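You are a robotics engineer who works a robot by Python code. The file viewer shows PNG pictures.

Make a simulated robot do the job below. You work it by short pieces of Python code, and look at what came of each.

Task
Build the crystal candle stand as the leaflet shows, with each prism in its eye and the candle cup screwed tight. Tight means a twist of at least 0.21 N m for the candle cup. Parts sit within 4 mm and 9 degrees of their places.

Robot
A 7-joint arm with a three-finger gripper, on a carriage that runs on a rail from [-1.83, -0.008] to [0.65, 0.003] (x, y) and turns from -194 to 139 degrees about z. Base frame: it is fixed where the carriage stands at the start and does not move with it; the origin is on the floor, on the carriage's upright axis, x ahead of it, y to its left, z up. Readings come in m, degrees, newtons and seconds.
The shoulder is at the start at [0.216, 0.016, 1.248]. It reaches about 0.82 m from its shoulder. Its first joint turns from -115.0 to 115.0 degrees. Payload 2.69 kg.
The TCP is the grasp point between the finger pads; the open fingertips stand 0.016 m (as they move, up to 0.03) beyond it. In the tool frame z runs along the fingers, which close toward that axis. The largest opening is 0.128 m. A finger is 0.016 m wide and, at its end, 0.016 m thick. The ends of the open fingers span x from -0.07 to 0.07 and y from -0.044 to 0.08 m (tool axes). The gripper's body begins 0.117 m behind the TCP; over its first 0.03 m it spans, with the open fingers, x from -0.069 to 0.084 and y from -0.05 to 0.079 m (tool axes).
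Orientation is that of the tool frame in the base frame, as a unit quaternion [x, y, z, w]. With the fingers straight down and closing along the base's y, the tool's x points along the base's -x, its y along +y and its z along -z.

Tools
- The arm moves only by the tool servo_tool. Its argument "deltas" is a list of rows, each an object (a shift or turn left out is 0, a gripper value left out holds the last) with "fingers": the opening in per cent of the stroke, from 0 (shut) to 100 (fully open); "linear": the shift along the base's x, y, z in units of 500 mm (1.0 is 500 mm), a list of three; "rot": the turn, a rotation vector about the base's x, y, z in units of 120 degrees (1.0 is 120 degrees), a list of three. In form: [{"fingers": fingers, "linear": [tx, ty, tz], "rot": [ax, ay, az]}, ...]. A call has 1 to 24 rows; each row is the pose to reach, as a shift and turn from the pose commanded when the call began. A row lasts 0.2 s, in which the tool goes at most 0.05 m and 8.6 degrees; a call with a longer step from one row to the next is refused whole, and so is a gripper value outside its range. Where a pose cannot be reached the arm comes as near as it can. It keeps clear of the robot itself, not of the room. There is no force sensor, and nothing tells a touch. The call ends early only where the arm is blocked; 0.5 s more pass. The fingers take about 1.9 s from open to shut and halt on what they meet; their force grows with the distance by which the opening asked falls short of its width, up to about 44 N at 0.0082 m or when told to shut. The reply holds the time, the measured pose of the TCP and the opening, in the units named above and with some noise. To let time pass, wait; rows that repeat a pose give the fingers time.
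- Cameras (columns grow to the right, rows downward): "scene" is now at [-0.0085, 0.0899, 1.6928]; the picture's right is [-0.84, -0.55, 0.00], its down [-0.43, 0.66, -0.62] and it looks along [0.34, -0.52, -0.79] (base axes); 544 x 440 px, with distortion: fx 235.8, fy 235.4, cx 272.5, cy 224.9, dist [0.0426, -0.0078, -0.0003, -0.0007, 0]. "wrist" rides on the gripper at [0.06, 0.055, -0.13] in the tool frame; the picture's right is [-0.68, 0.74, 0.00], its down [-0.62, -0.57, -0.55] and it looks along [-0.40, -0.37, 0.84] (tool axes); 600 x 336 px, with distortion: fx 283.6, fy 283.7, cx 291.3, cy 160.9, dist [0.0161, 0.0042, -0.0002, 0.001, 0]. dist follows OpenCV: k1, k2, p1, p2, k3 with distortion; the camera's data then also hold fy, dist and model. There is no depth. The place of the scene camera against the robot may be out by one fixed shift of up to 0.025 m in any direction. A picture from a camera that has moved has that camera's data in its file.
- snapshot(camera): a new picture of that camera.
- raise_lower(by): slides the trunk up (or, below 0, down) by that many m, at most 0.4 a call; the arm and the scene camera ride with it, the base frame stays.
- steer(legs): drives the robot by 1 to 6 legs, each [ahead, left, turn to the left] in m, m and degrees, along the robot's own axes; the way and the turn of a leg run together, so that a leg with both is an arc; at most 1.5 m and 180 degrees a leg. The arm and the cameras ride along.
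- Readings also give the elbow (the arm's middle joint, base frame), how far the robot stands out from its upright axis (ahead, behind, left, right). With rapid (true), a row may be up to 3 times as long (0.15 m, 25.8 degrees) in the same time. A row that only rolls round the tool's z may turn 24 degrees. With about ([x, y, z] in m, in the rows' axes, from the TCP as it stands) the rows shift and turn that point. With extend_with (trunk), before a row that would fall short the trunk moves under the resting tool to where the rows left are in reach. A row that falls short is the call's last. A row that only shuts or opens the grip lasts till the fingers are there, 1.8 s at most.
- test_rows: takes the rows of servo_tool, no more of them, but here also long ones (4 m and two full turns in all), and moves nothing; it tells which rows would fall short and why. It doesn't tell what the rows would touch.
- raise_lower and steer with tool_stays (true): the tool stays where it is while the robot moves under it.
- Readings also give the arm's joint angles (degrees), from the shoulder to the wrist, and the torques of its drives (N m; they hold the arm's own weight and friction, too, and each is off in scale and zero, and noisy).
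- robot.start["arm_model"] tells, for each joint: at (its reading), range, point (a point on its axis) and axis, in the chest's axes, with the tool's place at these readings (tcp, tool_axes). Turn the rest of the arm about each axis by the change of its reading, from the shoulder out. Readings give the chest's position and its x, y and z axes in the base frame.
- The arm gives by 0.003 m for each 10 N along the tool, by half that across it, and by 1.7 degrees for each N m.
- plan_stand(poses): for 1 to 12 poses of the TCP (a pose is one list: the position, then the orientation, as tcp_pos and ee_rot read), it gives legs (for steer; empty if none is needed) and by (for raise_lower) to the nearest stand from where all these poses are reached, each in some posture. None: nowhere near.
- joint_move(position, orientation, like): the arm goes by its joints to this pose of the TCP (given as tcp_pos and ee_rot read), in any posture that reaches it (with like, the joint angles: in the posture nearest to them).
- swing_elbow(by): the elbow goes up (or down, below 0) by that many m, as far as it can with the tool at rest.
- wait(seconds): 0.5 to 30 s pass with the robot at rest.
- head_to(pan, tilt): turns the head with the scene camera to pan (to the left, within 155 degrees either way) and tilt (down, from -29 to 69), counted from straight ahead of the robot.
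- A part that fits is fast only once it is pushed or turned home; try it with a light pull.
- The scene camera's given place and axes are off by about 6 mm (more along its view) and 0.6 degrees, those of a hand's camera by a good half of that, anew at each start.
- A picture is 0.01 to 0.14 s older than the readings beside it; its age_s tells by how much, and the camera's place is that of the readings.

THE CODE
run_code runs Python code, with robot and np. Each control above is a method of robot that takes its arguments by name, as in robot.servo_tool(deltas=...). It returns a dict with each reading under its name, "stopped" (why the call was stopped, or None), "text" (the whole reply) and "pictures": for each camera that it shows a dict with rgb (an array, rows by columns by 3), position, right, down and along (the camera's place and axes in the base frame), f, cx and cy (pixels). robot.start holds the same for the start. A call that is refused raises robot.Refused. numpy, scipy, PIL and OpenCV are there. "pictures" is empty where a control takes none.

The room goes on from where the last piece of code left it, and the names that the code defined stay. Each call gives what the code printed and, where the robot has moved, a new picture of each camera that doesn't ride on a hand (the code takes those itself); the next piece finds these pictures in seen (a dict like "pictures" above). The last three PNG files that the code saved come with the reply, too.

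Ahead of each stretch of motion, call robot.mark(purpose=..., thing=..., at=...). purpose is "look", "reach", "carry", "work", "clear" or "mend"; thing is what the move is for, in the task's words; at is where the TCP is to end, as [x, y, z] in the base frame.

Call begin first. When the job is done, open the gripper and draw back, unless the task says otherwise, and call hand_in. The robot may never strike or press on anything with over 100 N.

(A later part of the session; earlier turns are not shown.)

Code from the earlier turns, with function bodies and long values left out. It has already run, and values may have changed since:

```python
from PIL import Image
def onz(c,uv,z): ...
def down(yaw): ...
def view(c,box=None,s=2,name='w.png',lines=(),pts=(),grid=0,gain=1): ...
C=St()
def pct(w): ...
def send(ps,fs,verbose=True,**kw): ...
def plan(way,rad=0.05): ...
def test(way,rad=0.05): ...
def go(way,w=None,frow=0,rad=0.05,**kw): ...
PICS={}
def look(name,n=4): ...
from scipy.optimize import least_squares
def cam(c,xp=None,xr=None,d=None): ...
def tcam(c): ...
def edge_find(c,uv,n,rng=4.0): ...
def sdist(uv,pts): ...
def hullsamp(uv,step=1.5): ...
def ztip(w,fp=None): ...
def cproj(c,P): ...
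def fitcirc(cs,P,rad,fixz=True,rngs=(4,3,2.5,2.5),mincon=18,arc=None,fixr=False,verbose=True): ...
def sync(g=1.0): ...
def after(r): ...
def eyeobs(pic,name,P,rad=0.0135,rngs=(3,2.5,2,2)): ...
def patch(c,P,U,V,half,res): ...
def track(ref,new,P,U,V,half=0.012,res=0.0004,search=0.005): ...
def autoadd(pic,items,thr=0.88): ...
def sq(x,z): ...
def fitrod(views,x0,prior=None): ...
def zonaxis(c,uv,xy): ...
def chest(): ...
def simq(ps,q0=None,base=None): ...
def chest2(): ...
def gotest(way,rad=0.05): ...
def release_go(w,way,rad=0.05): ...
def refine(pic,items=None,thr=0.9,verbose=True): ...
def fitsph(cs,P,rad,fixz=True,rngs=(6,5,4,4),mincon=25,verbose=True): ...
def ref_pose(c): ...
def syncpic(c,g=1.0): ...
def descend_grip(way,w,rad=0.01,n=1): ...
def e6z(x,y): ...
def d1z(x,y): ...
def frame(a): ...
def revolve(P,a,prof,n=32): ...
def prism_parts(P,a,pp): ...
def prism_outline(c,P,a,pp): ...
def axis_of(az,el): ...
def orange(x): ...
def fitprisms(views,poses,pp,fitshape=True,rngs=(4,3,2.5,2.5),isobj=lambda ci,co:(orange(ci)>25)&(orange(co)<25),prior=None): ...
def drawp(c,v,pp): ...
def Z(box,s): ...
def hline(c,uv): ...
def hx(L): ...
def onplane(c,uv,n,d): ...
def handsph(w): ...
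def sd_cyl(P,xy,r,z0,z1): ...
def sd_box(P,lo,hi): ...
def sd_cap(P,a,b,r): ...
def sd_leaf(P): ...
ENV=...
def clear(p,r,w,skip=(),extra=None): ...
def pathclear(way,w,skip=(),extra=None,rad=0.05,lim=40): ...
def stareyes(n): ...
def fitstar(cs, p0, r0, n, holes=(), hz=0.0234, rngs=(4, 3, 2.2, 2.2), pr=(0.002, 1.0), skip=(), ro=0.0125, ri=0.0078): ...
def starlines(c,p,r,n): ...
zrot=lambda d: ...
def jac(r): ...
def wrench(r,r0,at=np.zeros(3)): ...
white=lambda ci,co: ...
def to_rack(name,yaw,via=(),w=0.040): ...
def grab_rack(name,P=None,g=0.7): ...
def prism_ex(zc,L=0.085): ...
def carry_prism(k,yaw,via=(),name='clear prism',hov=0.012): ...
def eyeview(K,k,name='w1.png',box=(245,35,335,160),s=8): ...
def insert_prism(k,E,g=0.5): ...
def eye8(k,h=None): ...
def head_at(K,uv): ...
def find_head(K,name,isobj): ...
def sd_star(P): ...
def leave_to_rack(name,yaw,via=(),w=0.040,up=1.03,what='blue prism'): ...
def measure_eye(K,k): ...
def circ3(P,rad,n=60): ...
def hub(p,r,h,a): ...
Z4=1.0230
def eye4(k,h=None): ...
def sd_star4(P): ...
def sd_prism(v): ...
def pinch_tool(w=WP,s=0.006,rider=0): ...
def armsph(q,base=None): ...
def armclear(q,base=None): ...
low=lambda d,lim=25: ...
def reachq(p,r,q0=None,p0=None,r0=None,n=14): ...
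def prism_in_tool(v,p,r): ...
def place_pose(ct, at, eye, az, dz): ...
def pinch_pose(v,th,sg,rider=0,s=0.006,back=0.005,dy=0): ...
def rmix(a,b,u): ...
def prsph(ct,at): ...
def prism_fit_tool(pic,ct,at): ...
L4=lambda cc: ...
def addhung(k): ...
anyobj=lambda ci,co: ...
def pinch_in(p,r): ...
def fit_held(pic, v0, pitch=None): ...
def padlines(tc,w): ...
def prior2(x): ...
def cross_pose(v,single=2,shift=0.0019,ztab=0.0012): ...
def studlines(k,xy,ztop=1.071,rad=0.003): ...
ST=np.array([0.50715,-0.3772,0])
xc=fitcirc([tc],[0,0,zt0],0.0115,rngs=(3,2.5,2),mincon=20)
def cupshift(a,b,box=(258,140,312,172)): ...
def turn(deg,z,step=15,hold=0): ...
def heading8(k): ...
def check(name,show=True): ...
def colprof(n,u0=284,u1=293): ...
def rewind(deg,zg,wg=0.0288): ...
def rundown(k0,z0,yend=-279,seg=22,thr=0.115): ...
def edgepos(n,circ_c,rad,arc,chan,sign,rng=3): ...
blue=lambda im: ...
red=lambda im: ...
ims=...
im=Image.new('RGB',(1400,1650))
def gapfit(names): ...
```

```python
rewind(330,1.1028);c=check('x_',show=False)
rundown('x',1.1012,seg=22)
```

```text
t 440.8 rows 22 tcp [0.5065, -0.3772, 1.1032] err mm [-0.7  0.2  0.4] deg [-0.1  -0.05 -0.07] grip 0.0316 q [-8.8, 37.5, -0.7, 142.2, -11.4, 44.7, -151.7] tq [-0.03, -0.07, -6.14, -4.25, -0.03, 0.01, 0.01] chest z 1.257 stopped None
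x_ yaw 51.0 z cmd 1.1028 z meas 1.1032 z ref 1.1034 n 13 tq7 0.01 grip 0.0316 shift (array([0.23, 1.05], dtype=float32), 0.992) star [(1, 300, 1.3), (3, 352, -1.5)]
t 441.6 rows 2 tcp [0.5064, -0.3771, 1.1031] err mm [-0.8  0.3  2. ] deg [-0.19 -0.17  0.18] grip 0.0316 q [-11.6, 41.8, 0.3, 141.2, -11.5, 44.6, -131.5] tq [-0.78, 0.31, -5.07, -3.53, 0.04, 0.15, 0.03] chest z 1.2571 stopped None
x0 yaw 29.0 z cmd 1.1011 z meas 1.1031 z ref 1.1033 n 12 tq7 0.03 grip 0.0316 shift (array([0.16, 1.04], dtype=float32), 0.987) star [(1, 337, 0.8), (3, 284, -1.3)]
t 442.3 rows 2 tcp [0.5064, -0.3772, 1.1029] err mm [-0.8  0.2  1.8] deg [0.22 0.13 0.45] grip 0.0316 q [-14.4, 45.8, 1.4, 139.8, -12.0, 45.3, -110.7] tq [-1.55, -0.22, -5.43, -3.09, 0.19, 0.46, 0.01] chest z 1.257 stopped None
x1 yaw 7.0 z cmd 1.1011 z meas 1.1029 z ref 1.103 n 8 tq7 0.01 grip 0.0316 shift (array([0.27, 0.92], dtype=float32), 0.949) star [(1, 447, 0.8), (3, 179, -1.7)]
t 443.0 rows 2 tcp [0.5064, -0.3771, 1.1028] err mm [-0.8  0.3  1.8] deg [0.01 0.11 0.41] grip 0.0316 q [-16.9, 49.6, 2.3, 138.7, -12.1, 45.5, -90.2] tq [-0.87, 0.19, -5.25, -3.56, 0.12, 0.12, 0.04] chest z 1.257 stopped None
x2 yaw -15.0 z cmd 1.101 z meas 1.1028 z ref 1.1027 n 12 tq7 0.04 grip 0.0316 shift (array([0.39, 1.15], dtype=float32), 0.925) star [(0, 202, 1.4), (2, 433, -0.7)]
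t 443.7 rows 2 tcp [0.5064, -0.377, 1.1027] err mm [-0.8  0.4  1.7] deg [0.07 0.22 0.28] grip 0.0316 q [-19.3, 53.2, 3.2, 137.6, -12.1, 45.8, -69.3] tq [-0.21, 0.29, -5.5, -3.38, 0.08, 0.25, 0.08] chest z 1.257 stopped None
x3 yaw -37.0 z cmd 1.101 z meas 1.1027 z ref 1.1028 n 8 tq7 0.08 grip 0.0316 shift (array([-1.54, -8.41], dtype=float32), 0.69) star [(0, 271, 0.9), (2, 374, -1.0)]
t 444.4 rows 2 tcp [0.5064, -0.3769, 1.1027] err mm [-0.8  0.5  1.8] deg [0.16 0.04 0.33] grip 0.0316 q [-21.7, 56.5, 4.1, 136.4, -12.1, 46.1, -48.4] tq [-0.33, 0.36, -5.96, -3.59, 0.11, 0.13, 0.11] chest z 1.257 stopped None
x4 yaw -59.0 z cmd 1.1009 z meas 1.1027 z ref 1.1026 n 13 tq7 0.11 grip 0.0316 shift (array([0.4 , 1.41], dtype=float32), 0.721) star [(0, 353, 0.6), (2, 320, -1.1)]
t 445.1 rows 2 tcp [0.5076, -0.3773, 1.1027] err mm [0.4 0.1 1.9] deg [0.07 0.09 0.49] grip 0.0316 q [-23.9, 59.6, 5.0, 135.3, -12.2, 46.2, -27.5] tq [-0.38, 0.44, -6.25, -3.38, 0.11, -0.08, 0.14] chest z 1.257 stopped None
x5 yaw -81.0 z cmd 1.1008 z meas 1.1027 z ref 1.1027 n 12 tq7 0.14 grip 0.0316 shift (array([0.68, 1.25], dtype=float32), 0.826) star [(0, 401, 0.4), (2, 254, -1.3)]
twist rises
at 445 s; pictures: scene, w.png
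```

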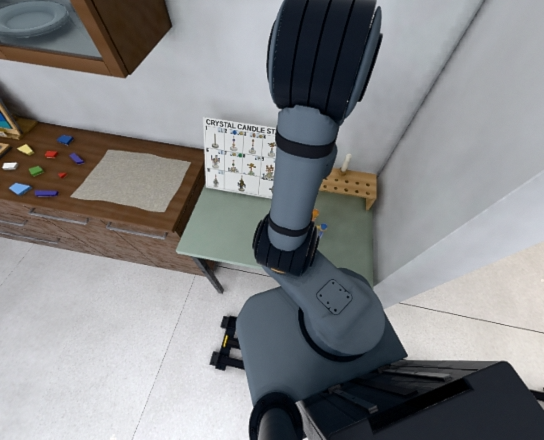

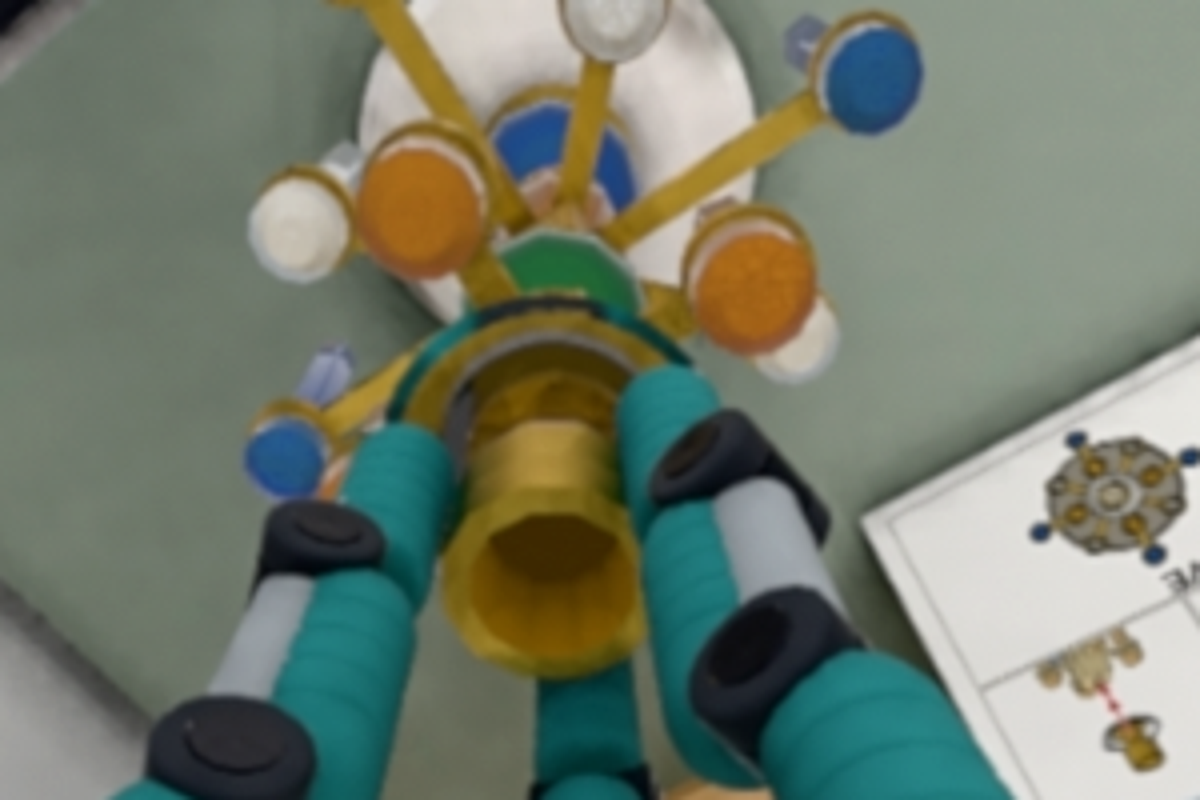

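```python
def heading4(k):
    out=[]
    for j in range(4):
        e=eye4(j)+[0,0,0.012];u,w_=cproj(k,e)
        if not(20<u<580 and 20<w_<316): continue
        Y,X=np.mgrid[0:336,0:600];im=k['rgb'].astype(float);m=(np.hypot(X-u,Y-w_)<26)&(im[...,0]>im[...,1]*1.45)&(im[...,0]>im[...,2]+70)&(im[...,0]>120)
        if m.sum()<450: continue
        q=onz(k,(X[m].mean(),Y[m].mean()),Z4+0.013);out.append((j,int(m.sum()),round(float((np.degrees(np.arctan2(q[1]-C.s4[1],q[0]-C.s4[0]))-90*j+180)%360-180),1)))
    return out
for n in ('p5','q6','r1','r2','r3','r4','w8','x2','x4','x5'): print(n,heading4(cam(n)))
for i in range(3):
    r=turn(22,1.1006,step=11);c=check('y%d'%i);h4=heading4(cam(c));print('   small star',h4)
    hs=[h for _,n,h in heading8(cam(c))]
    if r['joint torques'][6]>0.33 or (hs and abs(np.mean(hs))>2.5) or (h4 and abs(np.mean([h for _,_,h in h4]))>5): break
```

```text
p5 [(1, 473, -1.3)]
q6 [(3, 504, -4.7)]
r1 [(0, 608, 1.2), (1, 558, -2.9)]
r2 [(0, 506, -0.2), (3, 556, 0.5)]
r3 []
r4 [(3, 484, -3.7)]
w8 [(3, 563, -4.5)]
x2 [(1, 453, -0.8), (2, 583, -4.9)]
x4 [(0, 537, 1.5), (1, 665, -0.9)]
x5 [(0, 544, 1.5), (1, 574, -3.2)]
t 446.0 rows 2 tcp [0.5078, -0.377, 1.1012] err mm [0.6 0.4 0.6] deg [0.   0.   0.25] grip 0.0313 q [-26.1, 62.4, 6.0, 134.3, -12.1, 46.2, -5.9] tq [-0.28, 0.3, -7.07, -3.63, 0.2, 0.11, 0.16] chest z 1.257 stopped None
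y0 yaw -103.0 z cmd 1.1006 z meas 1.1012 z ref 1.1014 n 5 tq7 0.16 grip 0.0313 shift (array([0.9 , 3.08], dtype=float32), 0.876) star [(1, 482, -0.4), (3, 173, 2.1)]
   small star [(0, 617, 1.3), (1, 582, -2.9)]
t 446.7 rows 2 tcp [0.5057, -0.3791, 1.1013] err mm [-1.5 -1.7  0.7] deg [0.05 0.15 0.28] grip 0.0316 q [-28.1, 65.0, 6.9, 133.2, -12.1, 46.4, 15.3] tq [-0.32, 0.49, -7.58, -4.11, 0.19, 0.24, 0.2] chest z 1.257 stopped None
y1 yaw -125.0 z cmd 1.1006 z meas 1.1013 z ref 1.1012 n 4 tq7 0.2 grip 0.0316 shift (array([0.4 , 2.65], dtype=float32), 0.885) star [(1, 382, 0.1), (3, 307, -0.6)]
   small star [(0, 587, 0.1), (1, 475, -2.3)]
t 447.4 rows 2 tcp [0.506, -0.3786, 1.1013] err mm [-1.2 -1.2  0.7] deg [ 0.14 -0.08  0.13] grip 0.0316 q [-29.9, 67.4, 7.7, 132.1, -12.2, 46.9, 36.7] tq [0.51, 0.31, -8.22, -4.66, 0.29, 0.18, 0.18] chest z 1.257 stopped None
y2 yaw -147.0 z cmd 1.1006 z meas 1.1013 z ref 1.1012 n 3 tq7 0.18 grip 0.0316 shift (array([0.56, 3.18], dtype=float32), 0.921) star [(1, 310, -0.3), (3, 363, -0.8)]
   small star [(0, 576, -0.6), (3, 481, 0.1)]
at 447 s; pictures: scene, w.png
```

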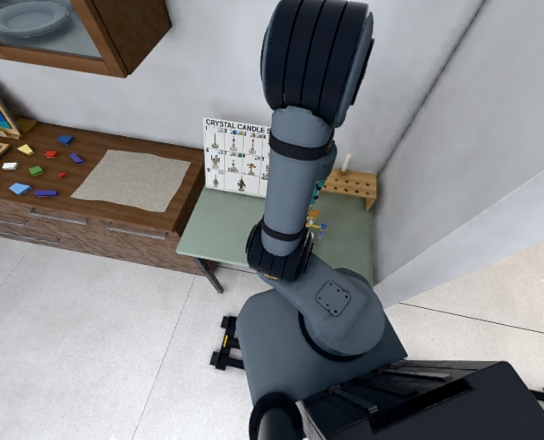

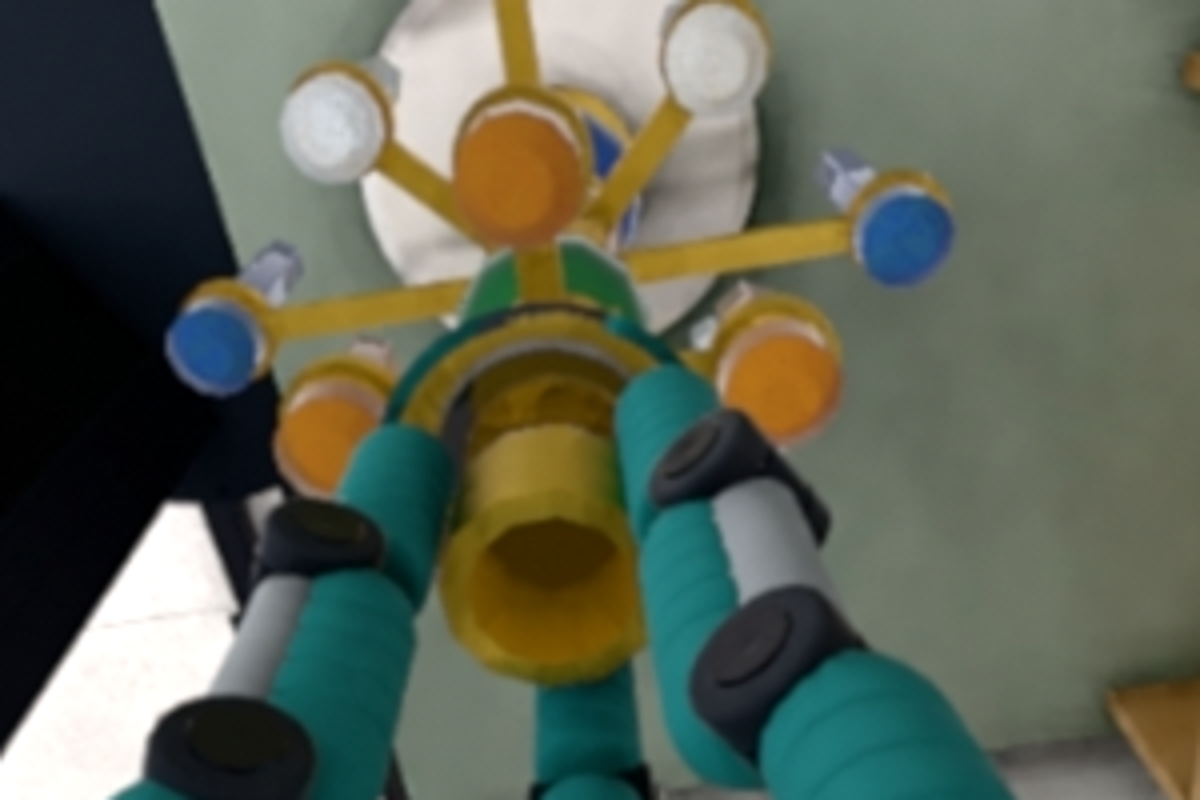

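```python
send([(C.p,C.r)]*2,[pct(0.025)]*2);c=check('y3',show=False)
for i in range(4,8):
    r=turn(18,1.0992,step=9);c=check('y%d'%i);h4=heading4(cam(c));print('   small star',h4)
    hs=[h for _,n,h in heading8(cam(c))]
    if r['joint torques'][6]>0.32 or (hs and abs(np.mean(hs))>2.5) or (h4 and abs(np.mean([h for _,_,h in h4]))>6): break
```

```text
t 448.1 rows 2 tcp [0.5061, -0.3786, 1.1013] err mm [-1.1 -1.2  0.7] deg [ 0.14 -0.08  0.1 ] grip 0.0314 q [-29.9, 67.4, 7.7, 132.1, -12.1, 46.9, 36.8] tq [-0.13, -0.03, -8.35, -4.14, 0.04, -0.05, 0.0] chest z 1.257 stopped None
y3 yaw -147.0 z cmd 1.1006 z meas 1.1013 z ref 1.1012 n 3 tq7 0.0 grip 0.0314 shift (array([0.53, 3.28], dtype=float32), 0.906) star [(1, 311, -0.1), (3, 357, -0.9)]
t 448.9 rows 2 tcp [0.5084, -0.3777, 1.1011] err mm [ 1.2 -0.3  1.9] deg [ 0.01 -0.11  1.1 ] grip 0.0314 q [-31.3, 69.1, 8.3, 131.4, -12.1, 46.9, 53.3] tq [-0.1, 0.52, -7.27, -3.64, 0.22, 0.13, 0.32] chest z 1.2571 stopped None
y4 yaw -165.0 z cmd 1.0992 z meas 1.1011 z ref 1.1011 n 2 tq7 0.32 grip 0.0314 shift None star [(1, 267, -1.8), (3, 416, 0.1)]
   small star [(3, 492, 2.2)]
t 449.6 rows 2 tcp [0.5083, -0.3778, 1.1009] err mm [ 1.1 -0.4  1.7] deg [-0.   -0.11  1.17] grip 0.0317 q [-32.7, 70.8, 8.8, 130.7, -12.1, 47.0, 70.9] tq [0.48, 0.56, -7.18, -3.85, 0.3, 0.54, 0.4] chest z 1.257 stopped None
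y5 no features
y5 yaw -183.0 z cmd 1.0992 z meas 1.1009 z ref 1.1009 n 0 tq7 0.4 grip 0.0317 shift (array([ 9.43, 10.46], dtype=float32), 0.707) star []
   small star [(0, 452, -2.1), (3, 532, 1.9)]
at 450 s; pictures: scene, w.png
```

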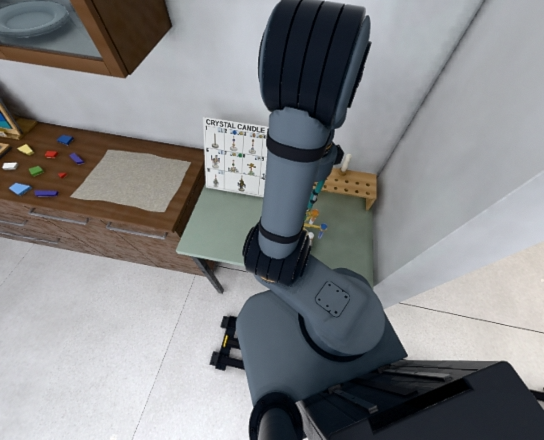

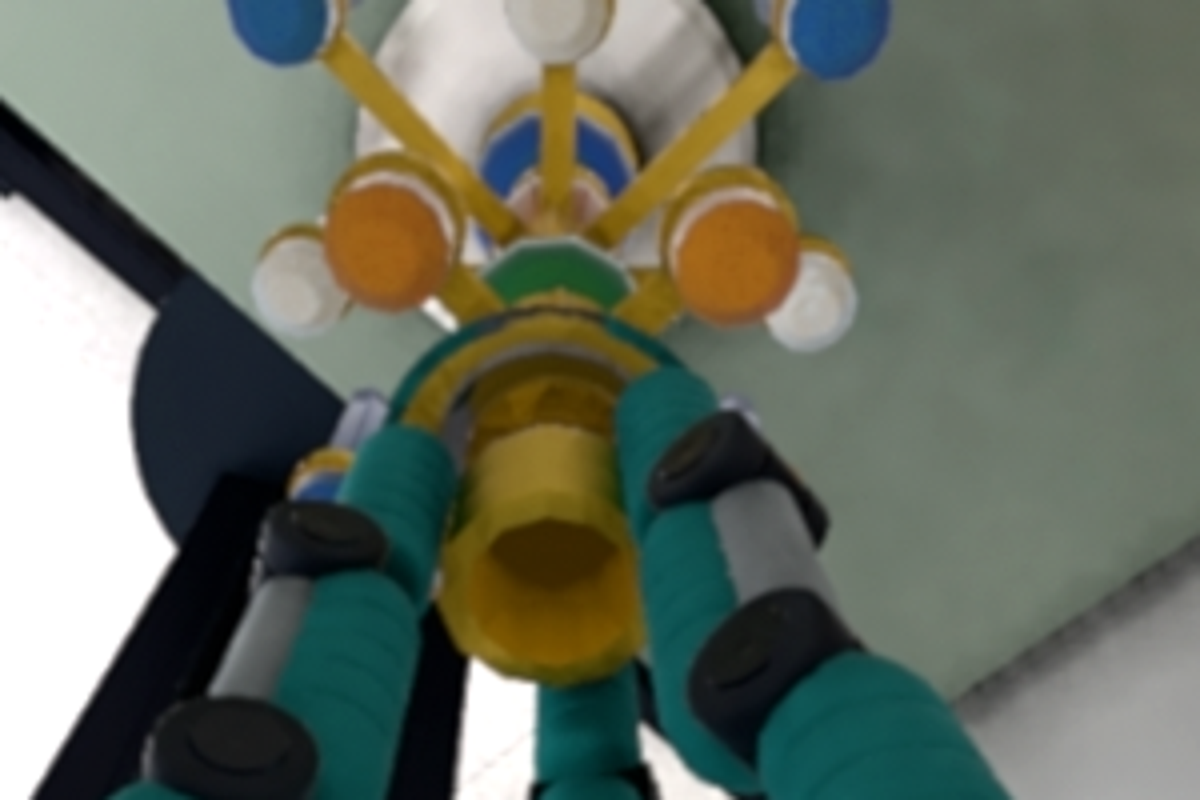

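```python
CD=np.array([0.361,-0.706,0])
def candlines(k,xy=CD,z0=0.875,z1=0.985,r=0.0105):
    return [hullsamp(cproj(k,np.r_[circ3([xy[0],xy[1],z0],r),circ3([xy[0],xy[1],z1],r)]),1.0)[0]]
ims=[]
for n in ('i5','j4','p4','k6','l0','o0','m5','l6'):
    k=cam(n);P=CD+[0,0,0.92];u,w_=cproj(k,P);d=(P-k['position'])@np.array(k['along']);hw=int(0.1/d*284)
    ims.append(view(k,(u-hw,w_-hw,u+hw,w_+hw),5,None,gain=1.1,lines=candlines(k)).resize((450,450),Image.LANCZOS))
im=Image.new('RGB',(1800,900))
for i,m in enumerate(ims): im.paste(m,(i%4*450,i//4*450))
im.save('w0.png')
print([n for n in PICS])
```

```text
['a1', 'a2', 'W1', 'W0', 'a3', 'a4', 'a5', 'a6', 'b1', 'b2', 'b3', 'b4', 'b5', 'b6', 'c1', 'c2', 'c3', 'c4', 'c5', 'c6', 'd1', 'd2', 'd3', 'd4', 'd5', 'e1', 'e2', 'e3', 'e4', 'e5', 'e6', 'f1', 'f2', 'f3', 'g1', 'g2', 'g3', 'g4', 'g5', 'g6', 'g7', 'rF4', 'hF4', 'p7', 'q7', 'rB3', 'hB3', 'p5', 'q5', 'rB0', 'hB0', 'p3', 'q3', 'rF0', 'hF0', 'p1', 'q1', 'rF5', 'hF5', 'p0', 'q0', 'rB5', 'hB5', 'p6', 'q6', 'rB1', 'hB1', 'p2', 'q2', 'rF2', 'hF2', 'p4', 'q4', 'i1', 'i2', 'i3', 'i4', 'i5', 'i6', 'j0', 'j1', 'j2', 'j3', 'j4', 'j5', 'k0', 'k1', 'k2', 'k3', 'k4', 'k5', 'k6', 'l0', 'l1', 'l2', 'l3', 'l4', 'l5', 'l6', 'm0', 'm1', 'm2', 'm3', 'm4', 'm5', 'n0', 'n1', 'n2', 'n3', 'n4', 'n5', 'n6', 'n7', 'o0', 'o1', 'o2', 'o3', 'o4', 'r0', 'r1', 'r2', 'r3', 'r4', 's0', 's1', 't0', 't1', 't2', 't3', 't4', 't5', 't6', 't7', 'u_', 'u0', 'u1', 'u2', 'u3', 'u4', 'u5', 'u6', 'u7', 'u8', 'u9', 'v_', 'v0', 'v1', 'v2', 'v3', 'v4', 'v5', 'v6', 'v7', 'v8', 'v9', 'v10', 'w_', 'w0', 'w1', 'w2', 'w3', 'w4', 'w5', 'w6', 'w7', 'w8', 'x_', 'x0', 'x1', 'x2', 'x3', 'x4', 'x5', 'y0', 'y1', 'y2', 'y3', 'y4', 'y5']
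at 450 s; pictures: w0.png
```

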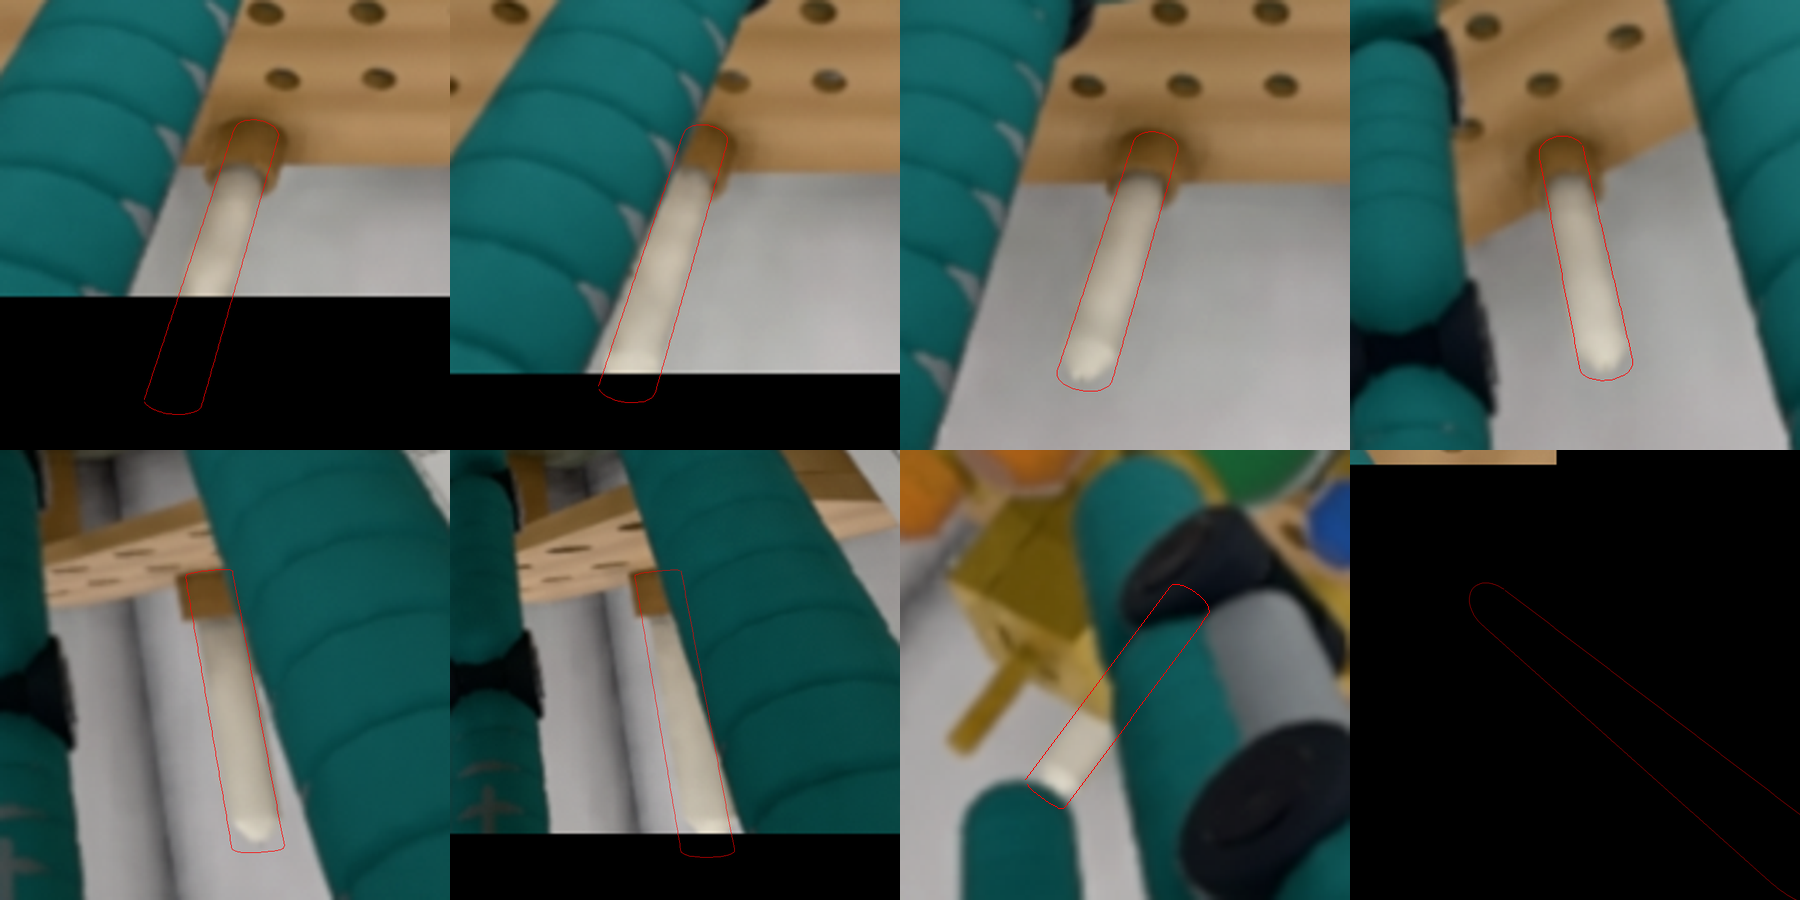

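```python
ENV['cup']=lambda P: sd_cyl(P,ST,0.0165,1.052,1.099)
CD=np.array([0.3612,-0.705,0]);ycd=-105;r=down(ycd)
p_=C.ax*[1,1,0]+[0,0,1.101];r_=C.r
w1=[(C.ax*[1,1,0]+[0,0,1.142],r_,0.12)]
robot.mark(purpose='clear',thing='candle cup',at=list(w1[0][0]))
up=plan(w1);send([(p_,r_)]*2+up,[pct(0.048)]*(2+len(up)))
c=look('z0');view(cam(c),(150,0,450,200),4,'w.png',gain=1.1)
way=[(np.array([0.47,-0.46,1.15]),rmix(C.r,r,0.35),0.25,0.05),(CD+[0.005,0.01,1.09],r,0.25,0.04),(CD+[0,0,1.025],r,0.15)]
print(pathclear(way,0.048,lim=60),low(clear(CD+[0,0,0.95],r,0.048),60))
o=simq(plan(way+[(CD+[0,0,0.95],r)]));print(o[-1],[low(armclear(q),50) for q,k in o]);test(way+[(CD+[0,0,0.95],r)])
```

```text
t 450.9 rows 5 tcp [0.5069, -0.3779, 1.1418] err mm [-0.3 -0.5 -0.2] deg [-0.23 -0.11  0.25] grip 0.0478 q [-31.3, 69.1, 2.7, 126.3, -15.8, 59.4, 68.6] tq [0.67, -0.16, -7.44, -5.09, -0.04, 0.11, 0.03] chest z 1.257 stopped None
{'candle': 14.0, 'cup': 14.2, 'back': 15.0, 'rod': 42.2, 'dish': 52.6} {'candle': 12.2, 'back': 15.0, 'rack': 45.1}
(array([ 17.,  21.,  72.,  46., -20.,  73., -14.]), True) [{}, {}, {}, {}, {}, {}, {}, {}, {}, {}, {}, {'back': 36}, {'back': 32}, {'back': 30}, {'back': 30}, {'back': 30}]
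16 every row is in reach
at 451 s; pictures: scene, w.png
```

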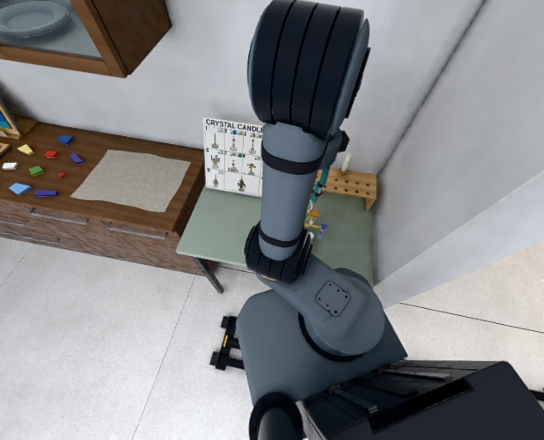

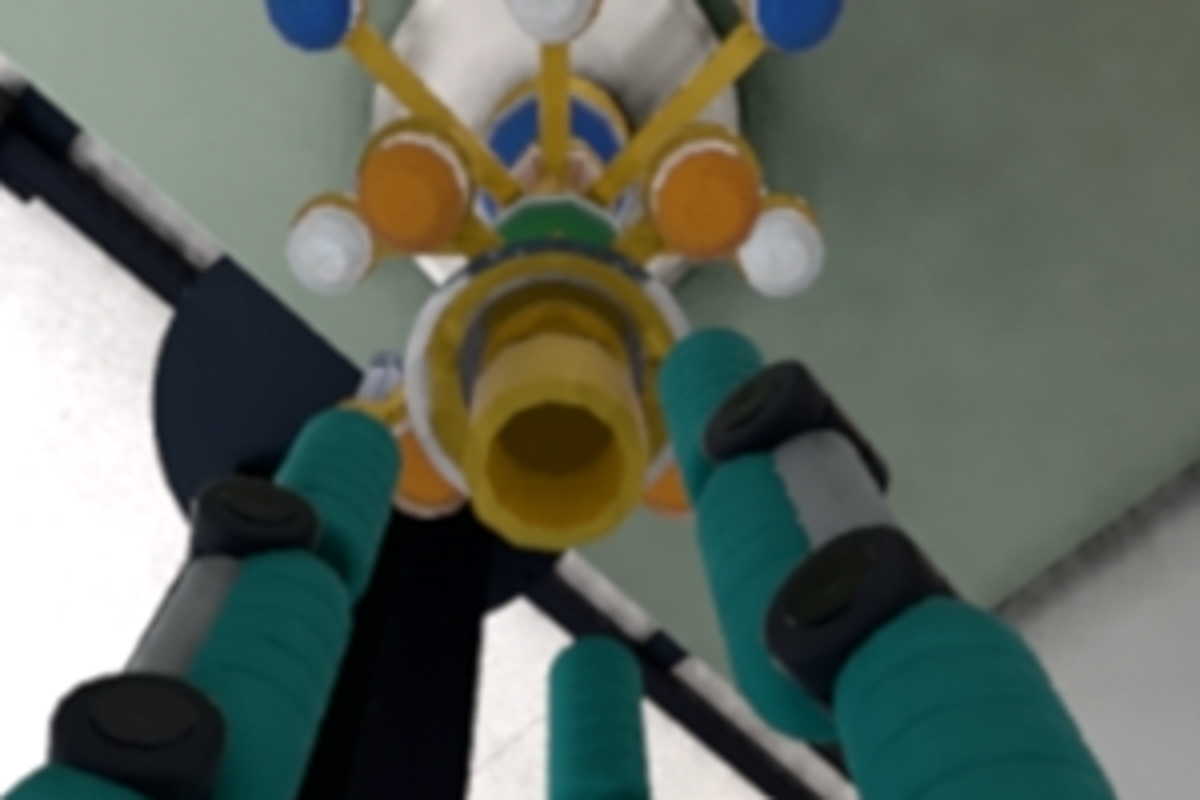

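```python
ims=[]
for n in ('o0','l0','m3'):
    k=cam(n);xs=np.linspace(0.18,0.5,20)
    ims.append(view(k,(0,100,450,336) if n!='m3' else (150,0,600,236),3,None,gain=1.2,lines=[cproj(k,np.c_[xs,0*xs-0.785,0*xs+0.78]),cproj(k,np.c_[0*xs+0.18,0*xs-0.785,np.linspace(0.78,1.1,20)]),cproj(k,np.c_[0*xs+0.18,np.linspace(-0.785,-0.3,20),0*xs+0.78])]))
im=Image.new('RGB',(1350,708*2))
for i,m in enumerate(ims[:2]): im.paste(m,(0,i*708))
im.save('w0.png')
print(ENV['back'](np.array([[0.36,-0.7,1.2]])))
```

```text
[0.09]
at 451 s; pictures: w0.png
```

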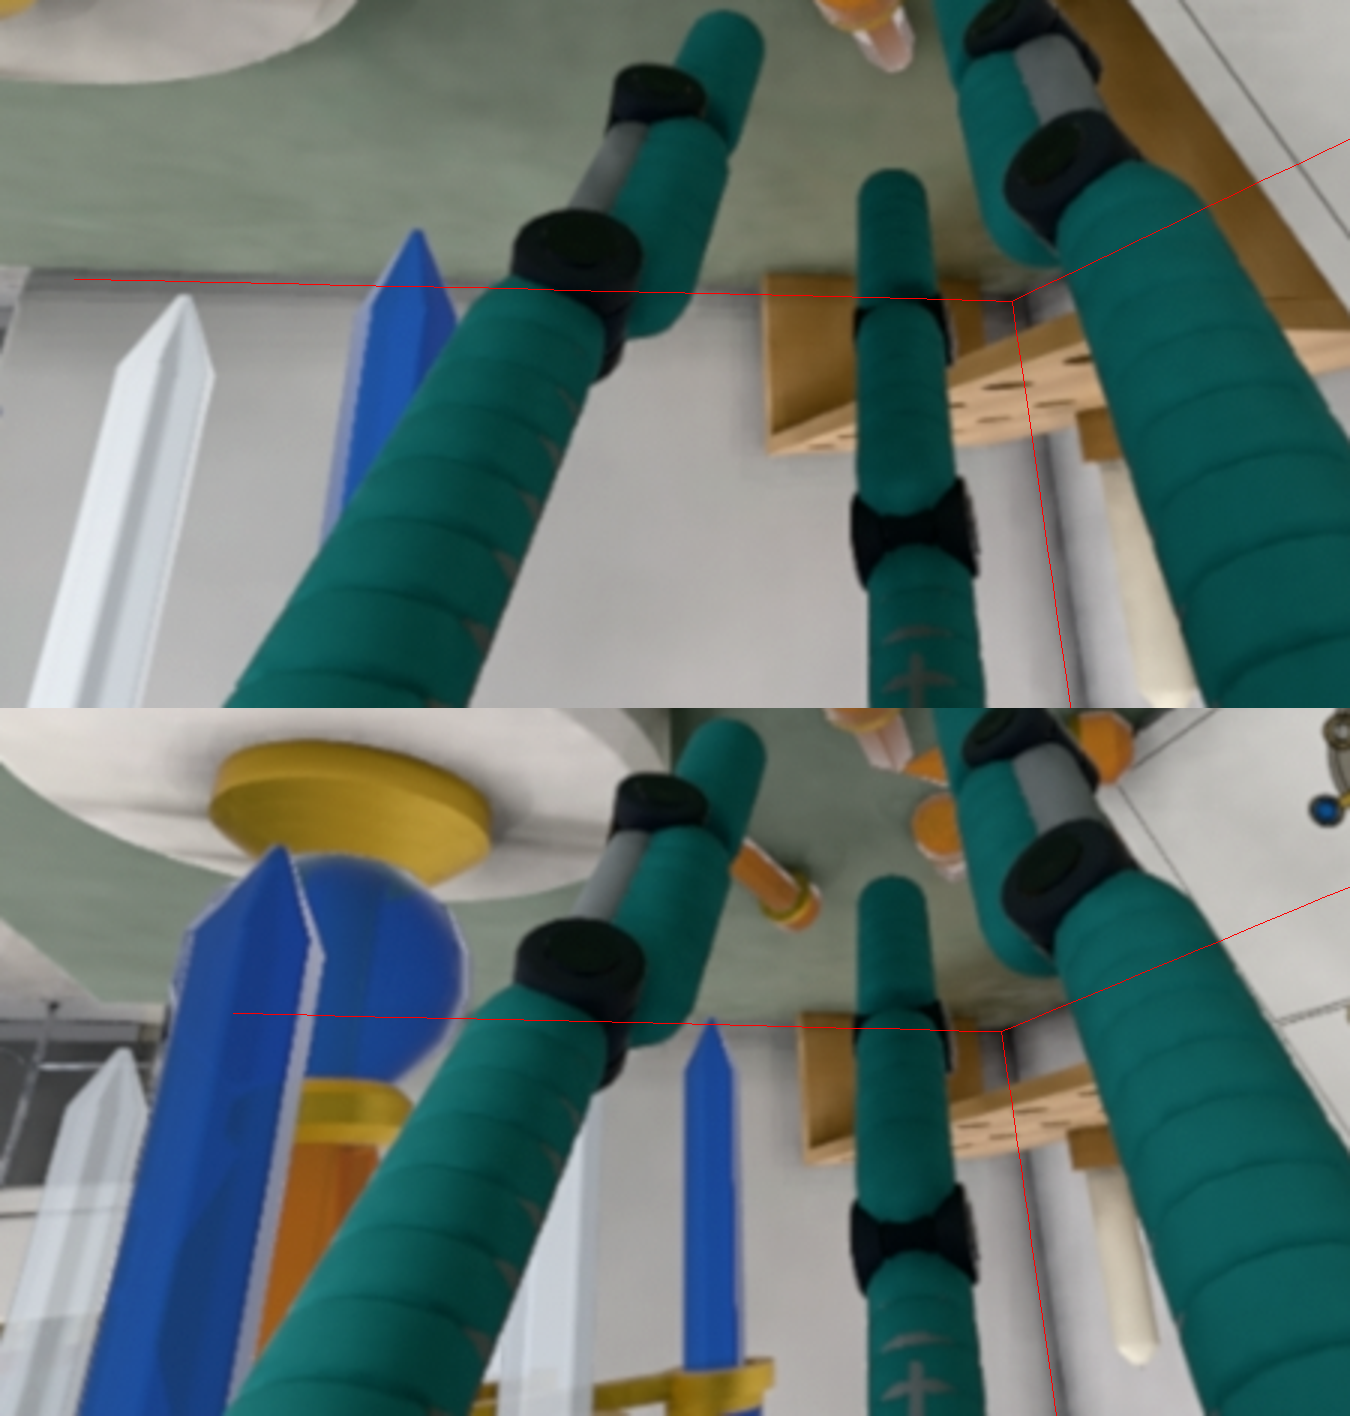

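```python
way=[(np.array([0.47,-0.46,1.15]),rmix(C.r,r,0.35),0.25,0.05),(CD+[0.005,0.02,1.09],r,0.22,0.04),(CD+[0,0,1.025],r,0.1)]
robot.mark(purpose='reach',thing='candle',at=[CD[0],CD[1],0.95])
go(way,w=0.048)
c=look('z1');cc=cam(c)
view(cc,None,2,'w0.png')
view(cc,(250,60,330,160),9,'w.png',lines=candlines(cc,CD,0.894,0.975,0.01))
```

```text
t 454.4 rows 15 tcp [0.3611, -0.7059, 1.0251] err mm [-0.1 -0.9  0.1] deg [0.09 0.07 0.05] grip 0.0478 q [19.4, 18.5, 64.6, 44.5, -24.3, 84.2, -17.5] tq [0.25, 0.0, -18.73, -5.19, 0.04, 0.06, 0.04] chest z 1.2575 stopped None
at 454 s; pictures: scene, w0.png, w.png
```

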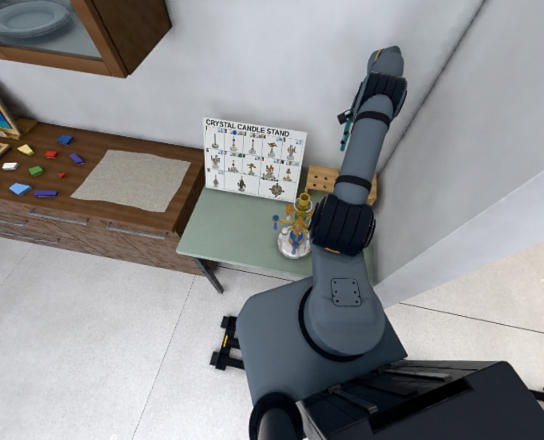

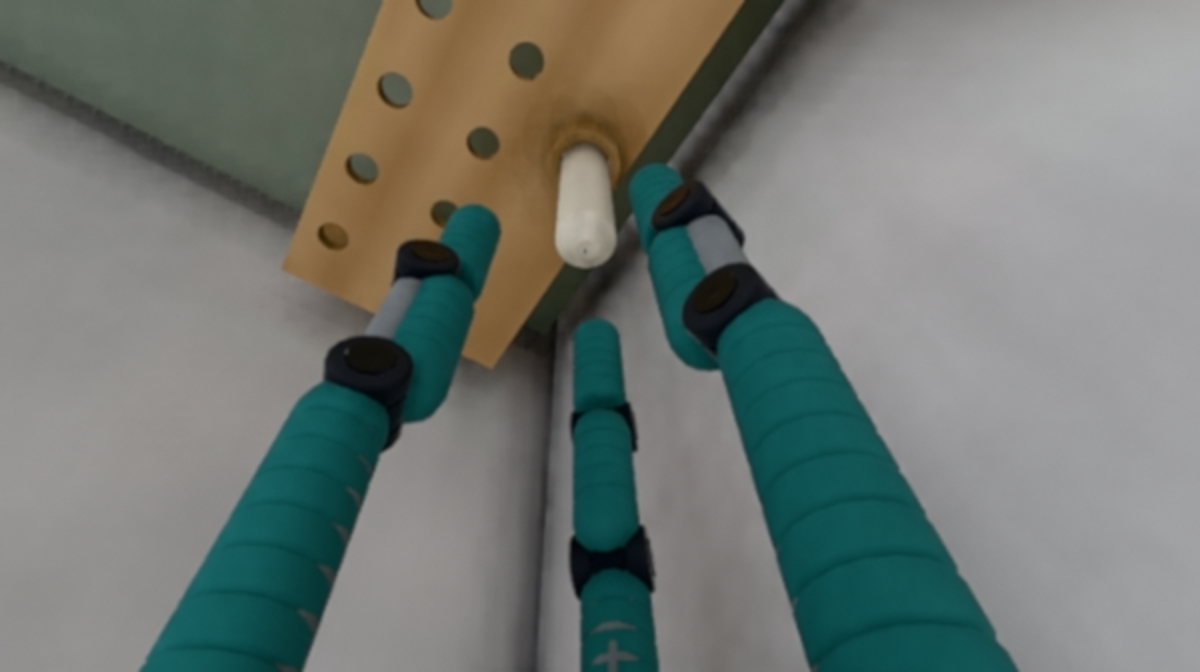

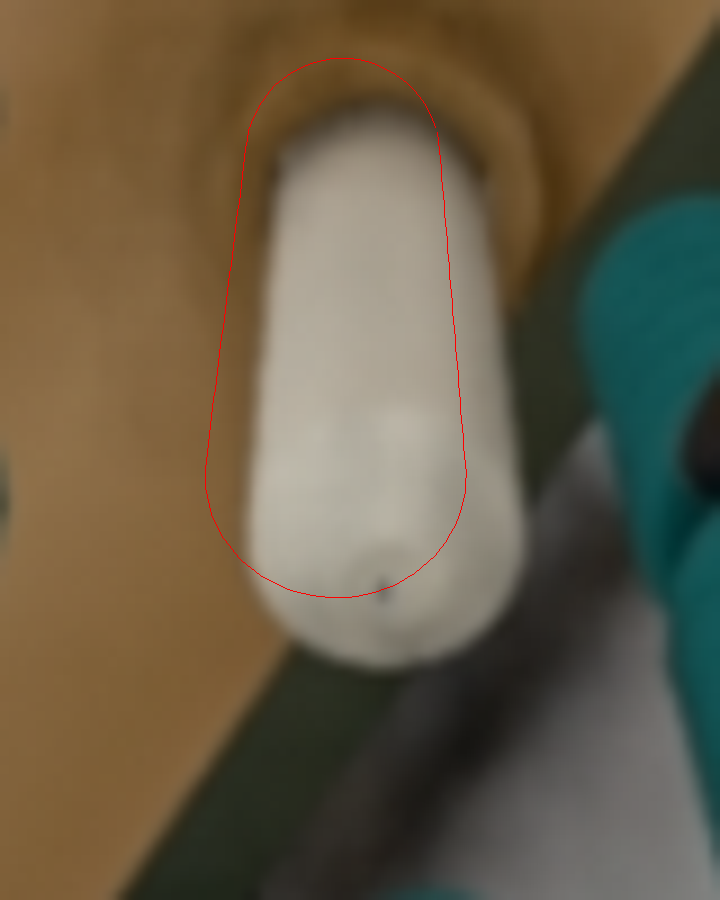

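```python
def fitcandle(cs,x0,fixz=False,rngs=(7,4,2.5,2),zlo=0.9,wts=None):
    x=np.array(x0,float)  # x,y,r,z of the top edge
    def outl(k,x): 
        return cproj(k,np.r_[circ3([x[0],x[1],zlo-0.03],x[2]),circ3([x[0],x[1],x[3]],x[2])])
    for rng in rngs:
        E=[]
        for k in cs:
            p,n=hullsamp(outl(k,x),1.5)[:2]
            lo=cproj(k,np.array([x[0],x[1],zlo]));hi=cproj(k,np.array([x[0],x[1],x[3]]));d=(hi-lo)/np.linalg.norm(hi-lo)
            s=(p-lo)@d;keep=(s>2)&((s<np.linalg.norm(hi-lo)-1)|(k is cs[0]))
            e,con,ci,co=edge_find(k,p,n,rng);tl=(co[:,1]+co[:,2])/2-co[:,0]
            ok=keep&(con>10)&(tl<25)&(ci.mean(1)>120)&(p[:,1]<331)
            E.append((k,e[ok]))
        f=lambda y:np.concatenate([sdist(outl(k,y),e)[0] for k,e in E if len(e)])
        s=least_squares(f,x,x_scale=0.001,loss='soft_l1',f_scale=0.3);x=s.x
    print(x,[len(e) for _,e in E],np.sqrt(np.mean(s.fun**2)).round(2));return x
refine('p4',verbose=False)
xk=fitcandle([cc,cam('p4'),cam('k6'),cam('j4'),cam('i5'),cam('l0')],[0.358,-0.711,0.0105,0.975])
ims=[view(cc,(250,60,330,160),9,None,lines=candlines(cc,xk,0.896,xk[3],xk[2]))]
for n in ('p4','l0'):
    k=cam(n);P=np.r_[xk[:2],0.93];u,w_=cproj(k,P);d=(P-k['position'])@np.array(k['along']);hw=int(0.07/d*284)
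    ims.append(view(k,(u-hw*0.6,w_-hw,u+hw*0.6,w_+hw),9,None,gain=1.1,lines=candlines(k,xk,0.875,xk[3],xk[2])).resize((540,900),Image.LANCZOS))
im=Image.new('RGB',(1800,900));im.paste(ims[0],(0,0));im.paste(ims[1],(720,0));im.paste(ims[2],(1260,0));im.save('w.png')
```

```text
[ 0.3571 -0.7121  0.01    0.9732] [65, 52, 46, 58, 35, 59] 0.43
at 454 s; pictures: w.png
```

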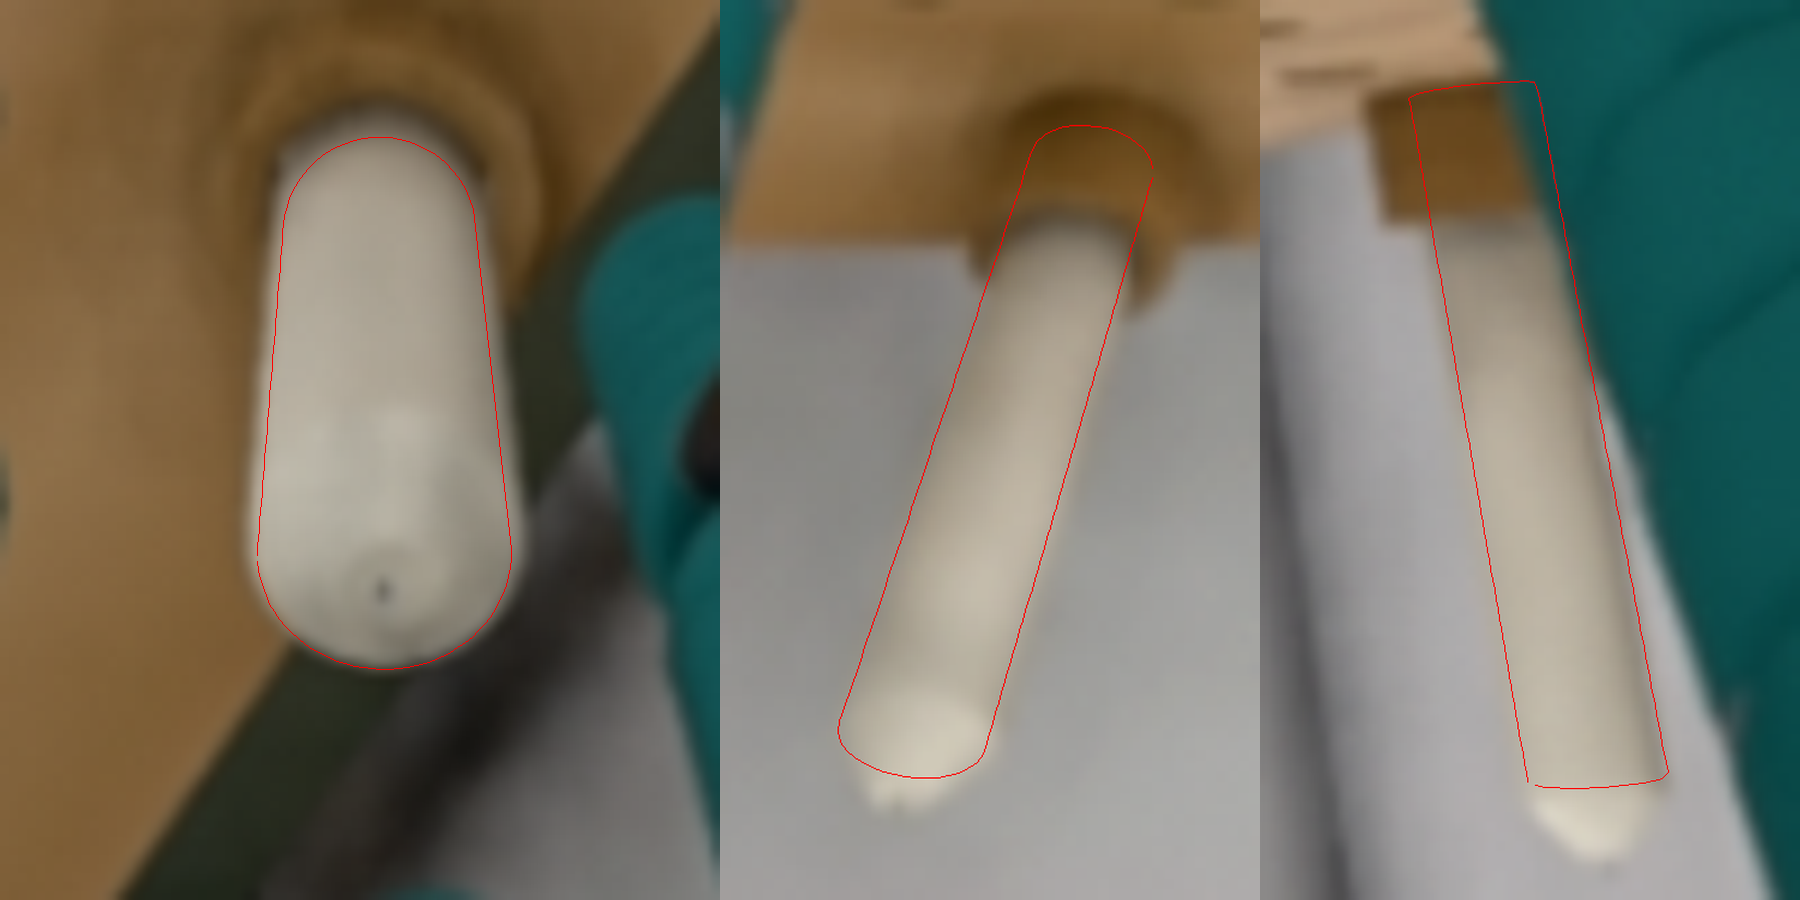

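```python
CD=np.array([0.3576,-0.7118,0]);sync(0.4)
way=[(CD+[0,0,1.012],r,0.05,0.004),(CD+[0,0,0.95],r,0.06)]
print(simq(plan(way))[-1])
descend_grip(way,0.0175,n=2)
c=look('z2');print(c['grip']);tc=tcam(c)
zb=c['tcp'][2]-0.875
view(tc,(235,50,345,215),6,'w.png',lines=[cproj(tc,circ3([0.0002,0.0003,z],0.0107)) for z in (zb-0.019,zb-0.099)],gain=1.1)
```

```text
(array([ 19.,  18.,  75.,  41., -21.,  76., -15.]), True)
t 457.7 rows 11 tcp [0.3574, -0.7114, 0.9493] err mm [-0.2  0.4 -0.7] deg [0.09 0.07 0.05] grip 0.0209 q [20.1, 17.8, 74.8, 40.7, -21.4, 76.2, -14.7] tq [0.16, -0.44, -19.23, -5.14, 0.02, 0.1, 0.0] chest z 1.2575 stopped None
0.0209
at 458 s; pictures: scene, w.png
```

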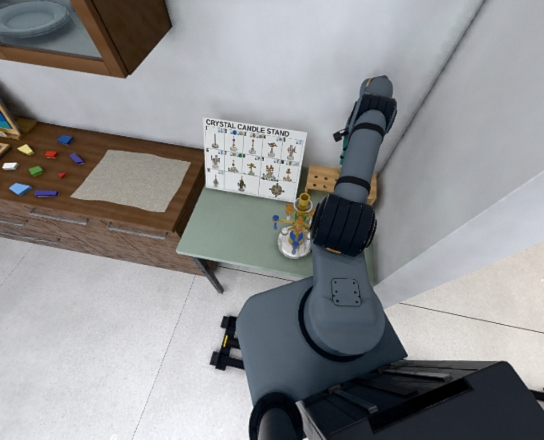

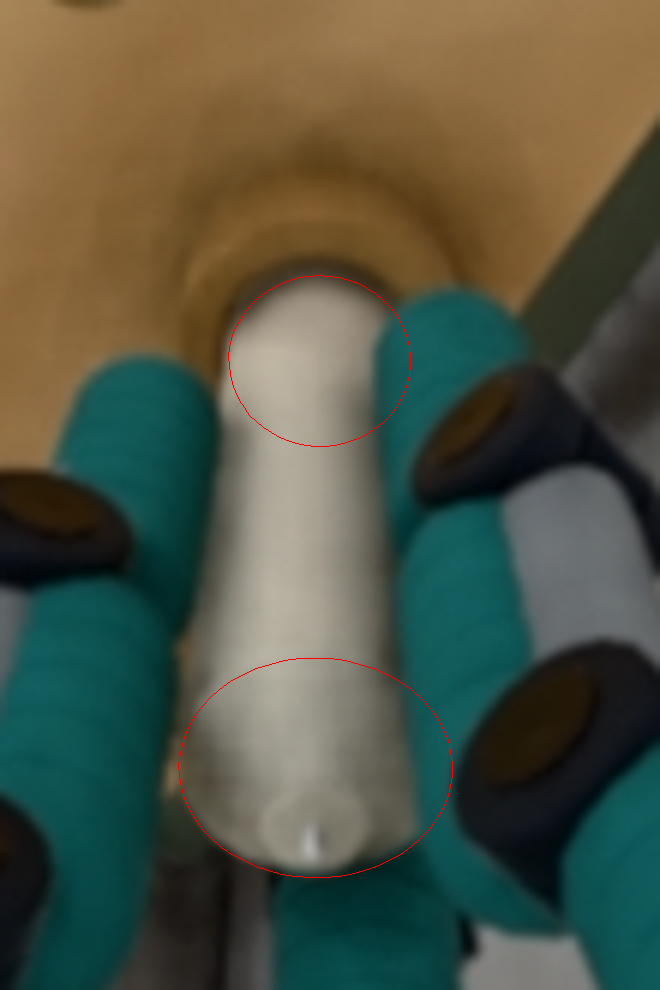

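```python
ENV.pop('candle')
robot.mark(purpose='carry',thing='candle',at=[ST[0],ST[1],1.152])
r1=C.last
rr=go([(C.p+[0,0,0.055],C.r,0.07)])
c=look('z3');print(c['grip'],wrench(rr,r1));tc=tcam(c)
view(tc,(235,30,345,215),6,'w.png',lines=[cproj(tc,circ3([0.0002,0.0003,z],0.0107)) for z in (zb,zb-0.099)],gain=1.1)
```

```text
t 459.2 rows 5 tcp [0.3575, -0.7123, 1.0053] err mm [-0.1 -0.5  0.3] deg [ 0.09  0.07 -0.11] grip 0.0209 q [21.4, 16.2, 68.2, 41.6, -23.9, 83.3, -16.9] tq [0.58, -0.36, -19.02, -5.57, -0.07, 0.16, -0.02] chest z 1.2575 stopped None
0.0209 [ 0.2759 -0.3704 -0.5673 -0.0014  0.0024 -0.0182]
at 459 s; pictures: scene, w.png
```

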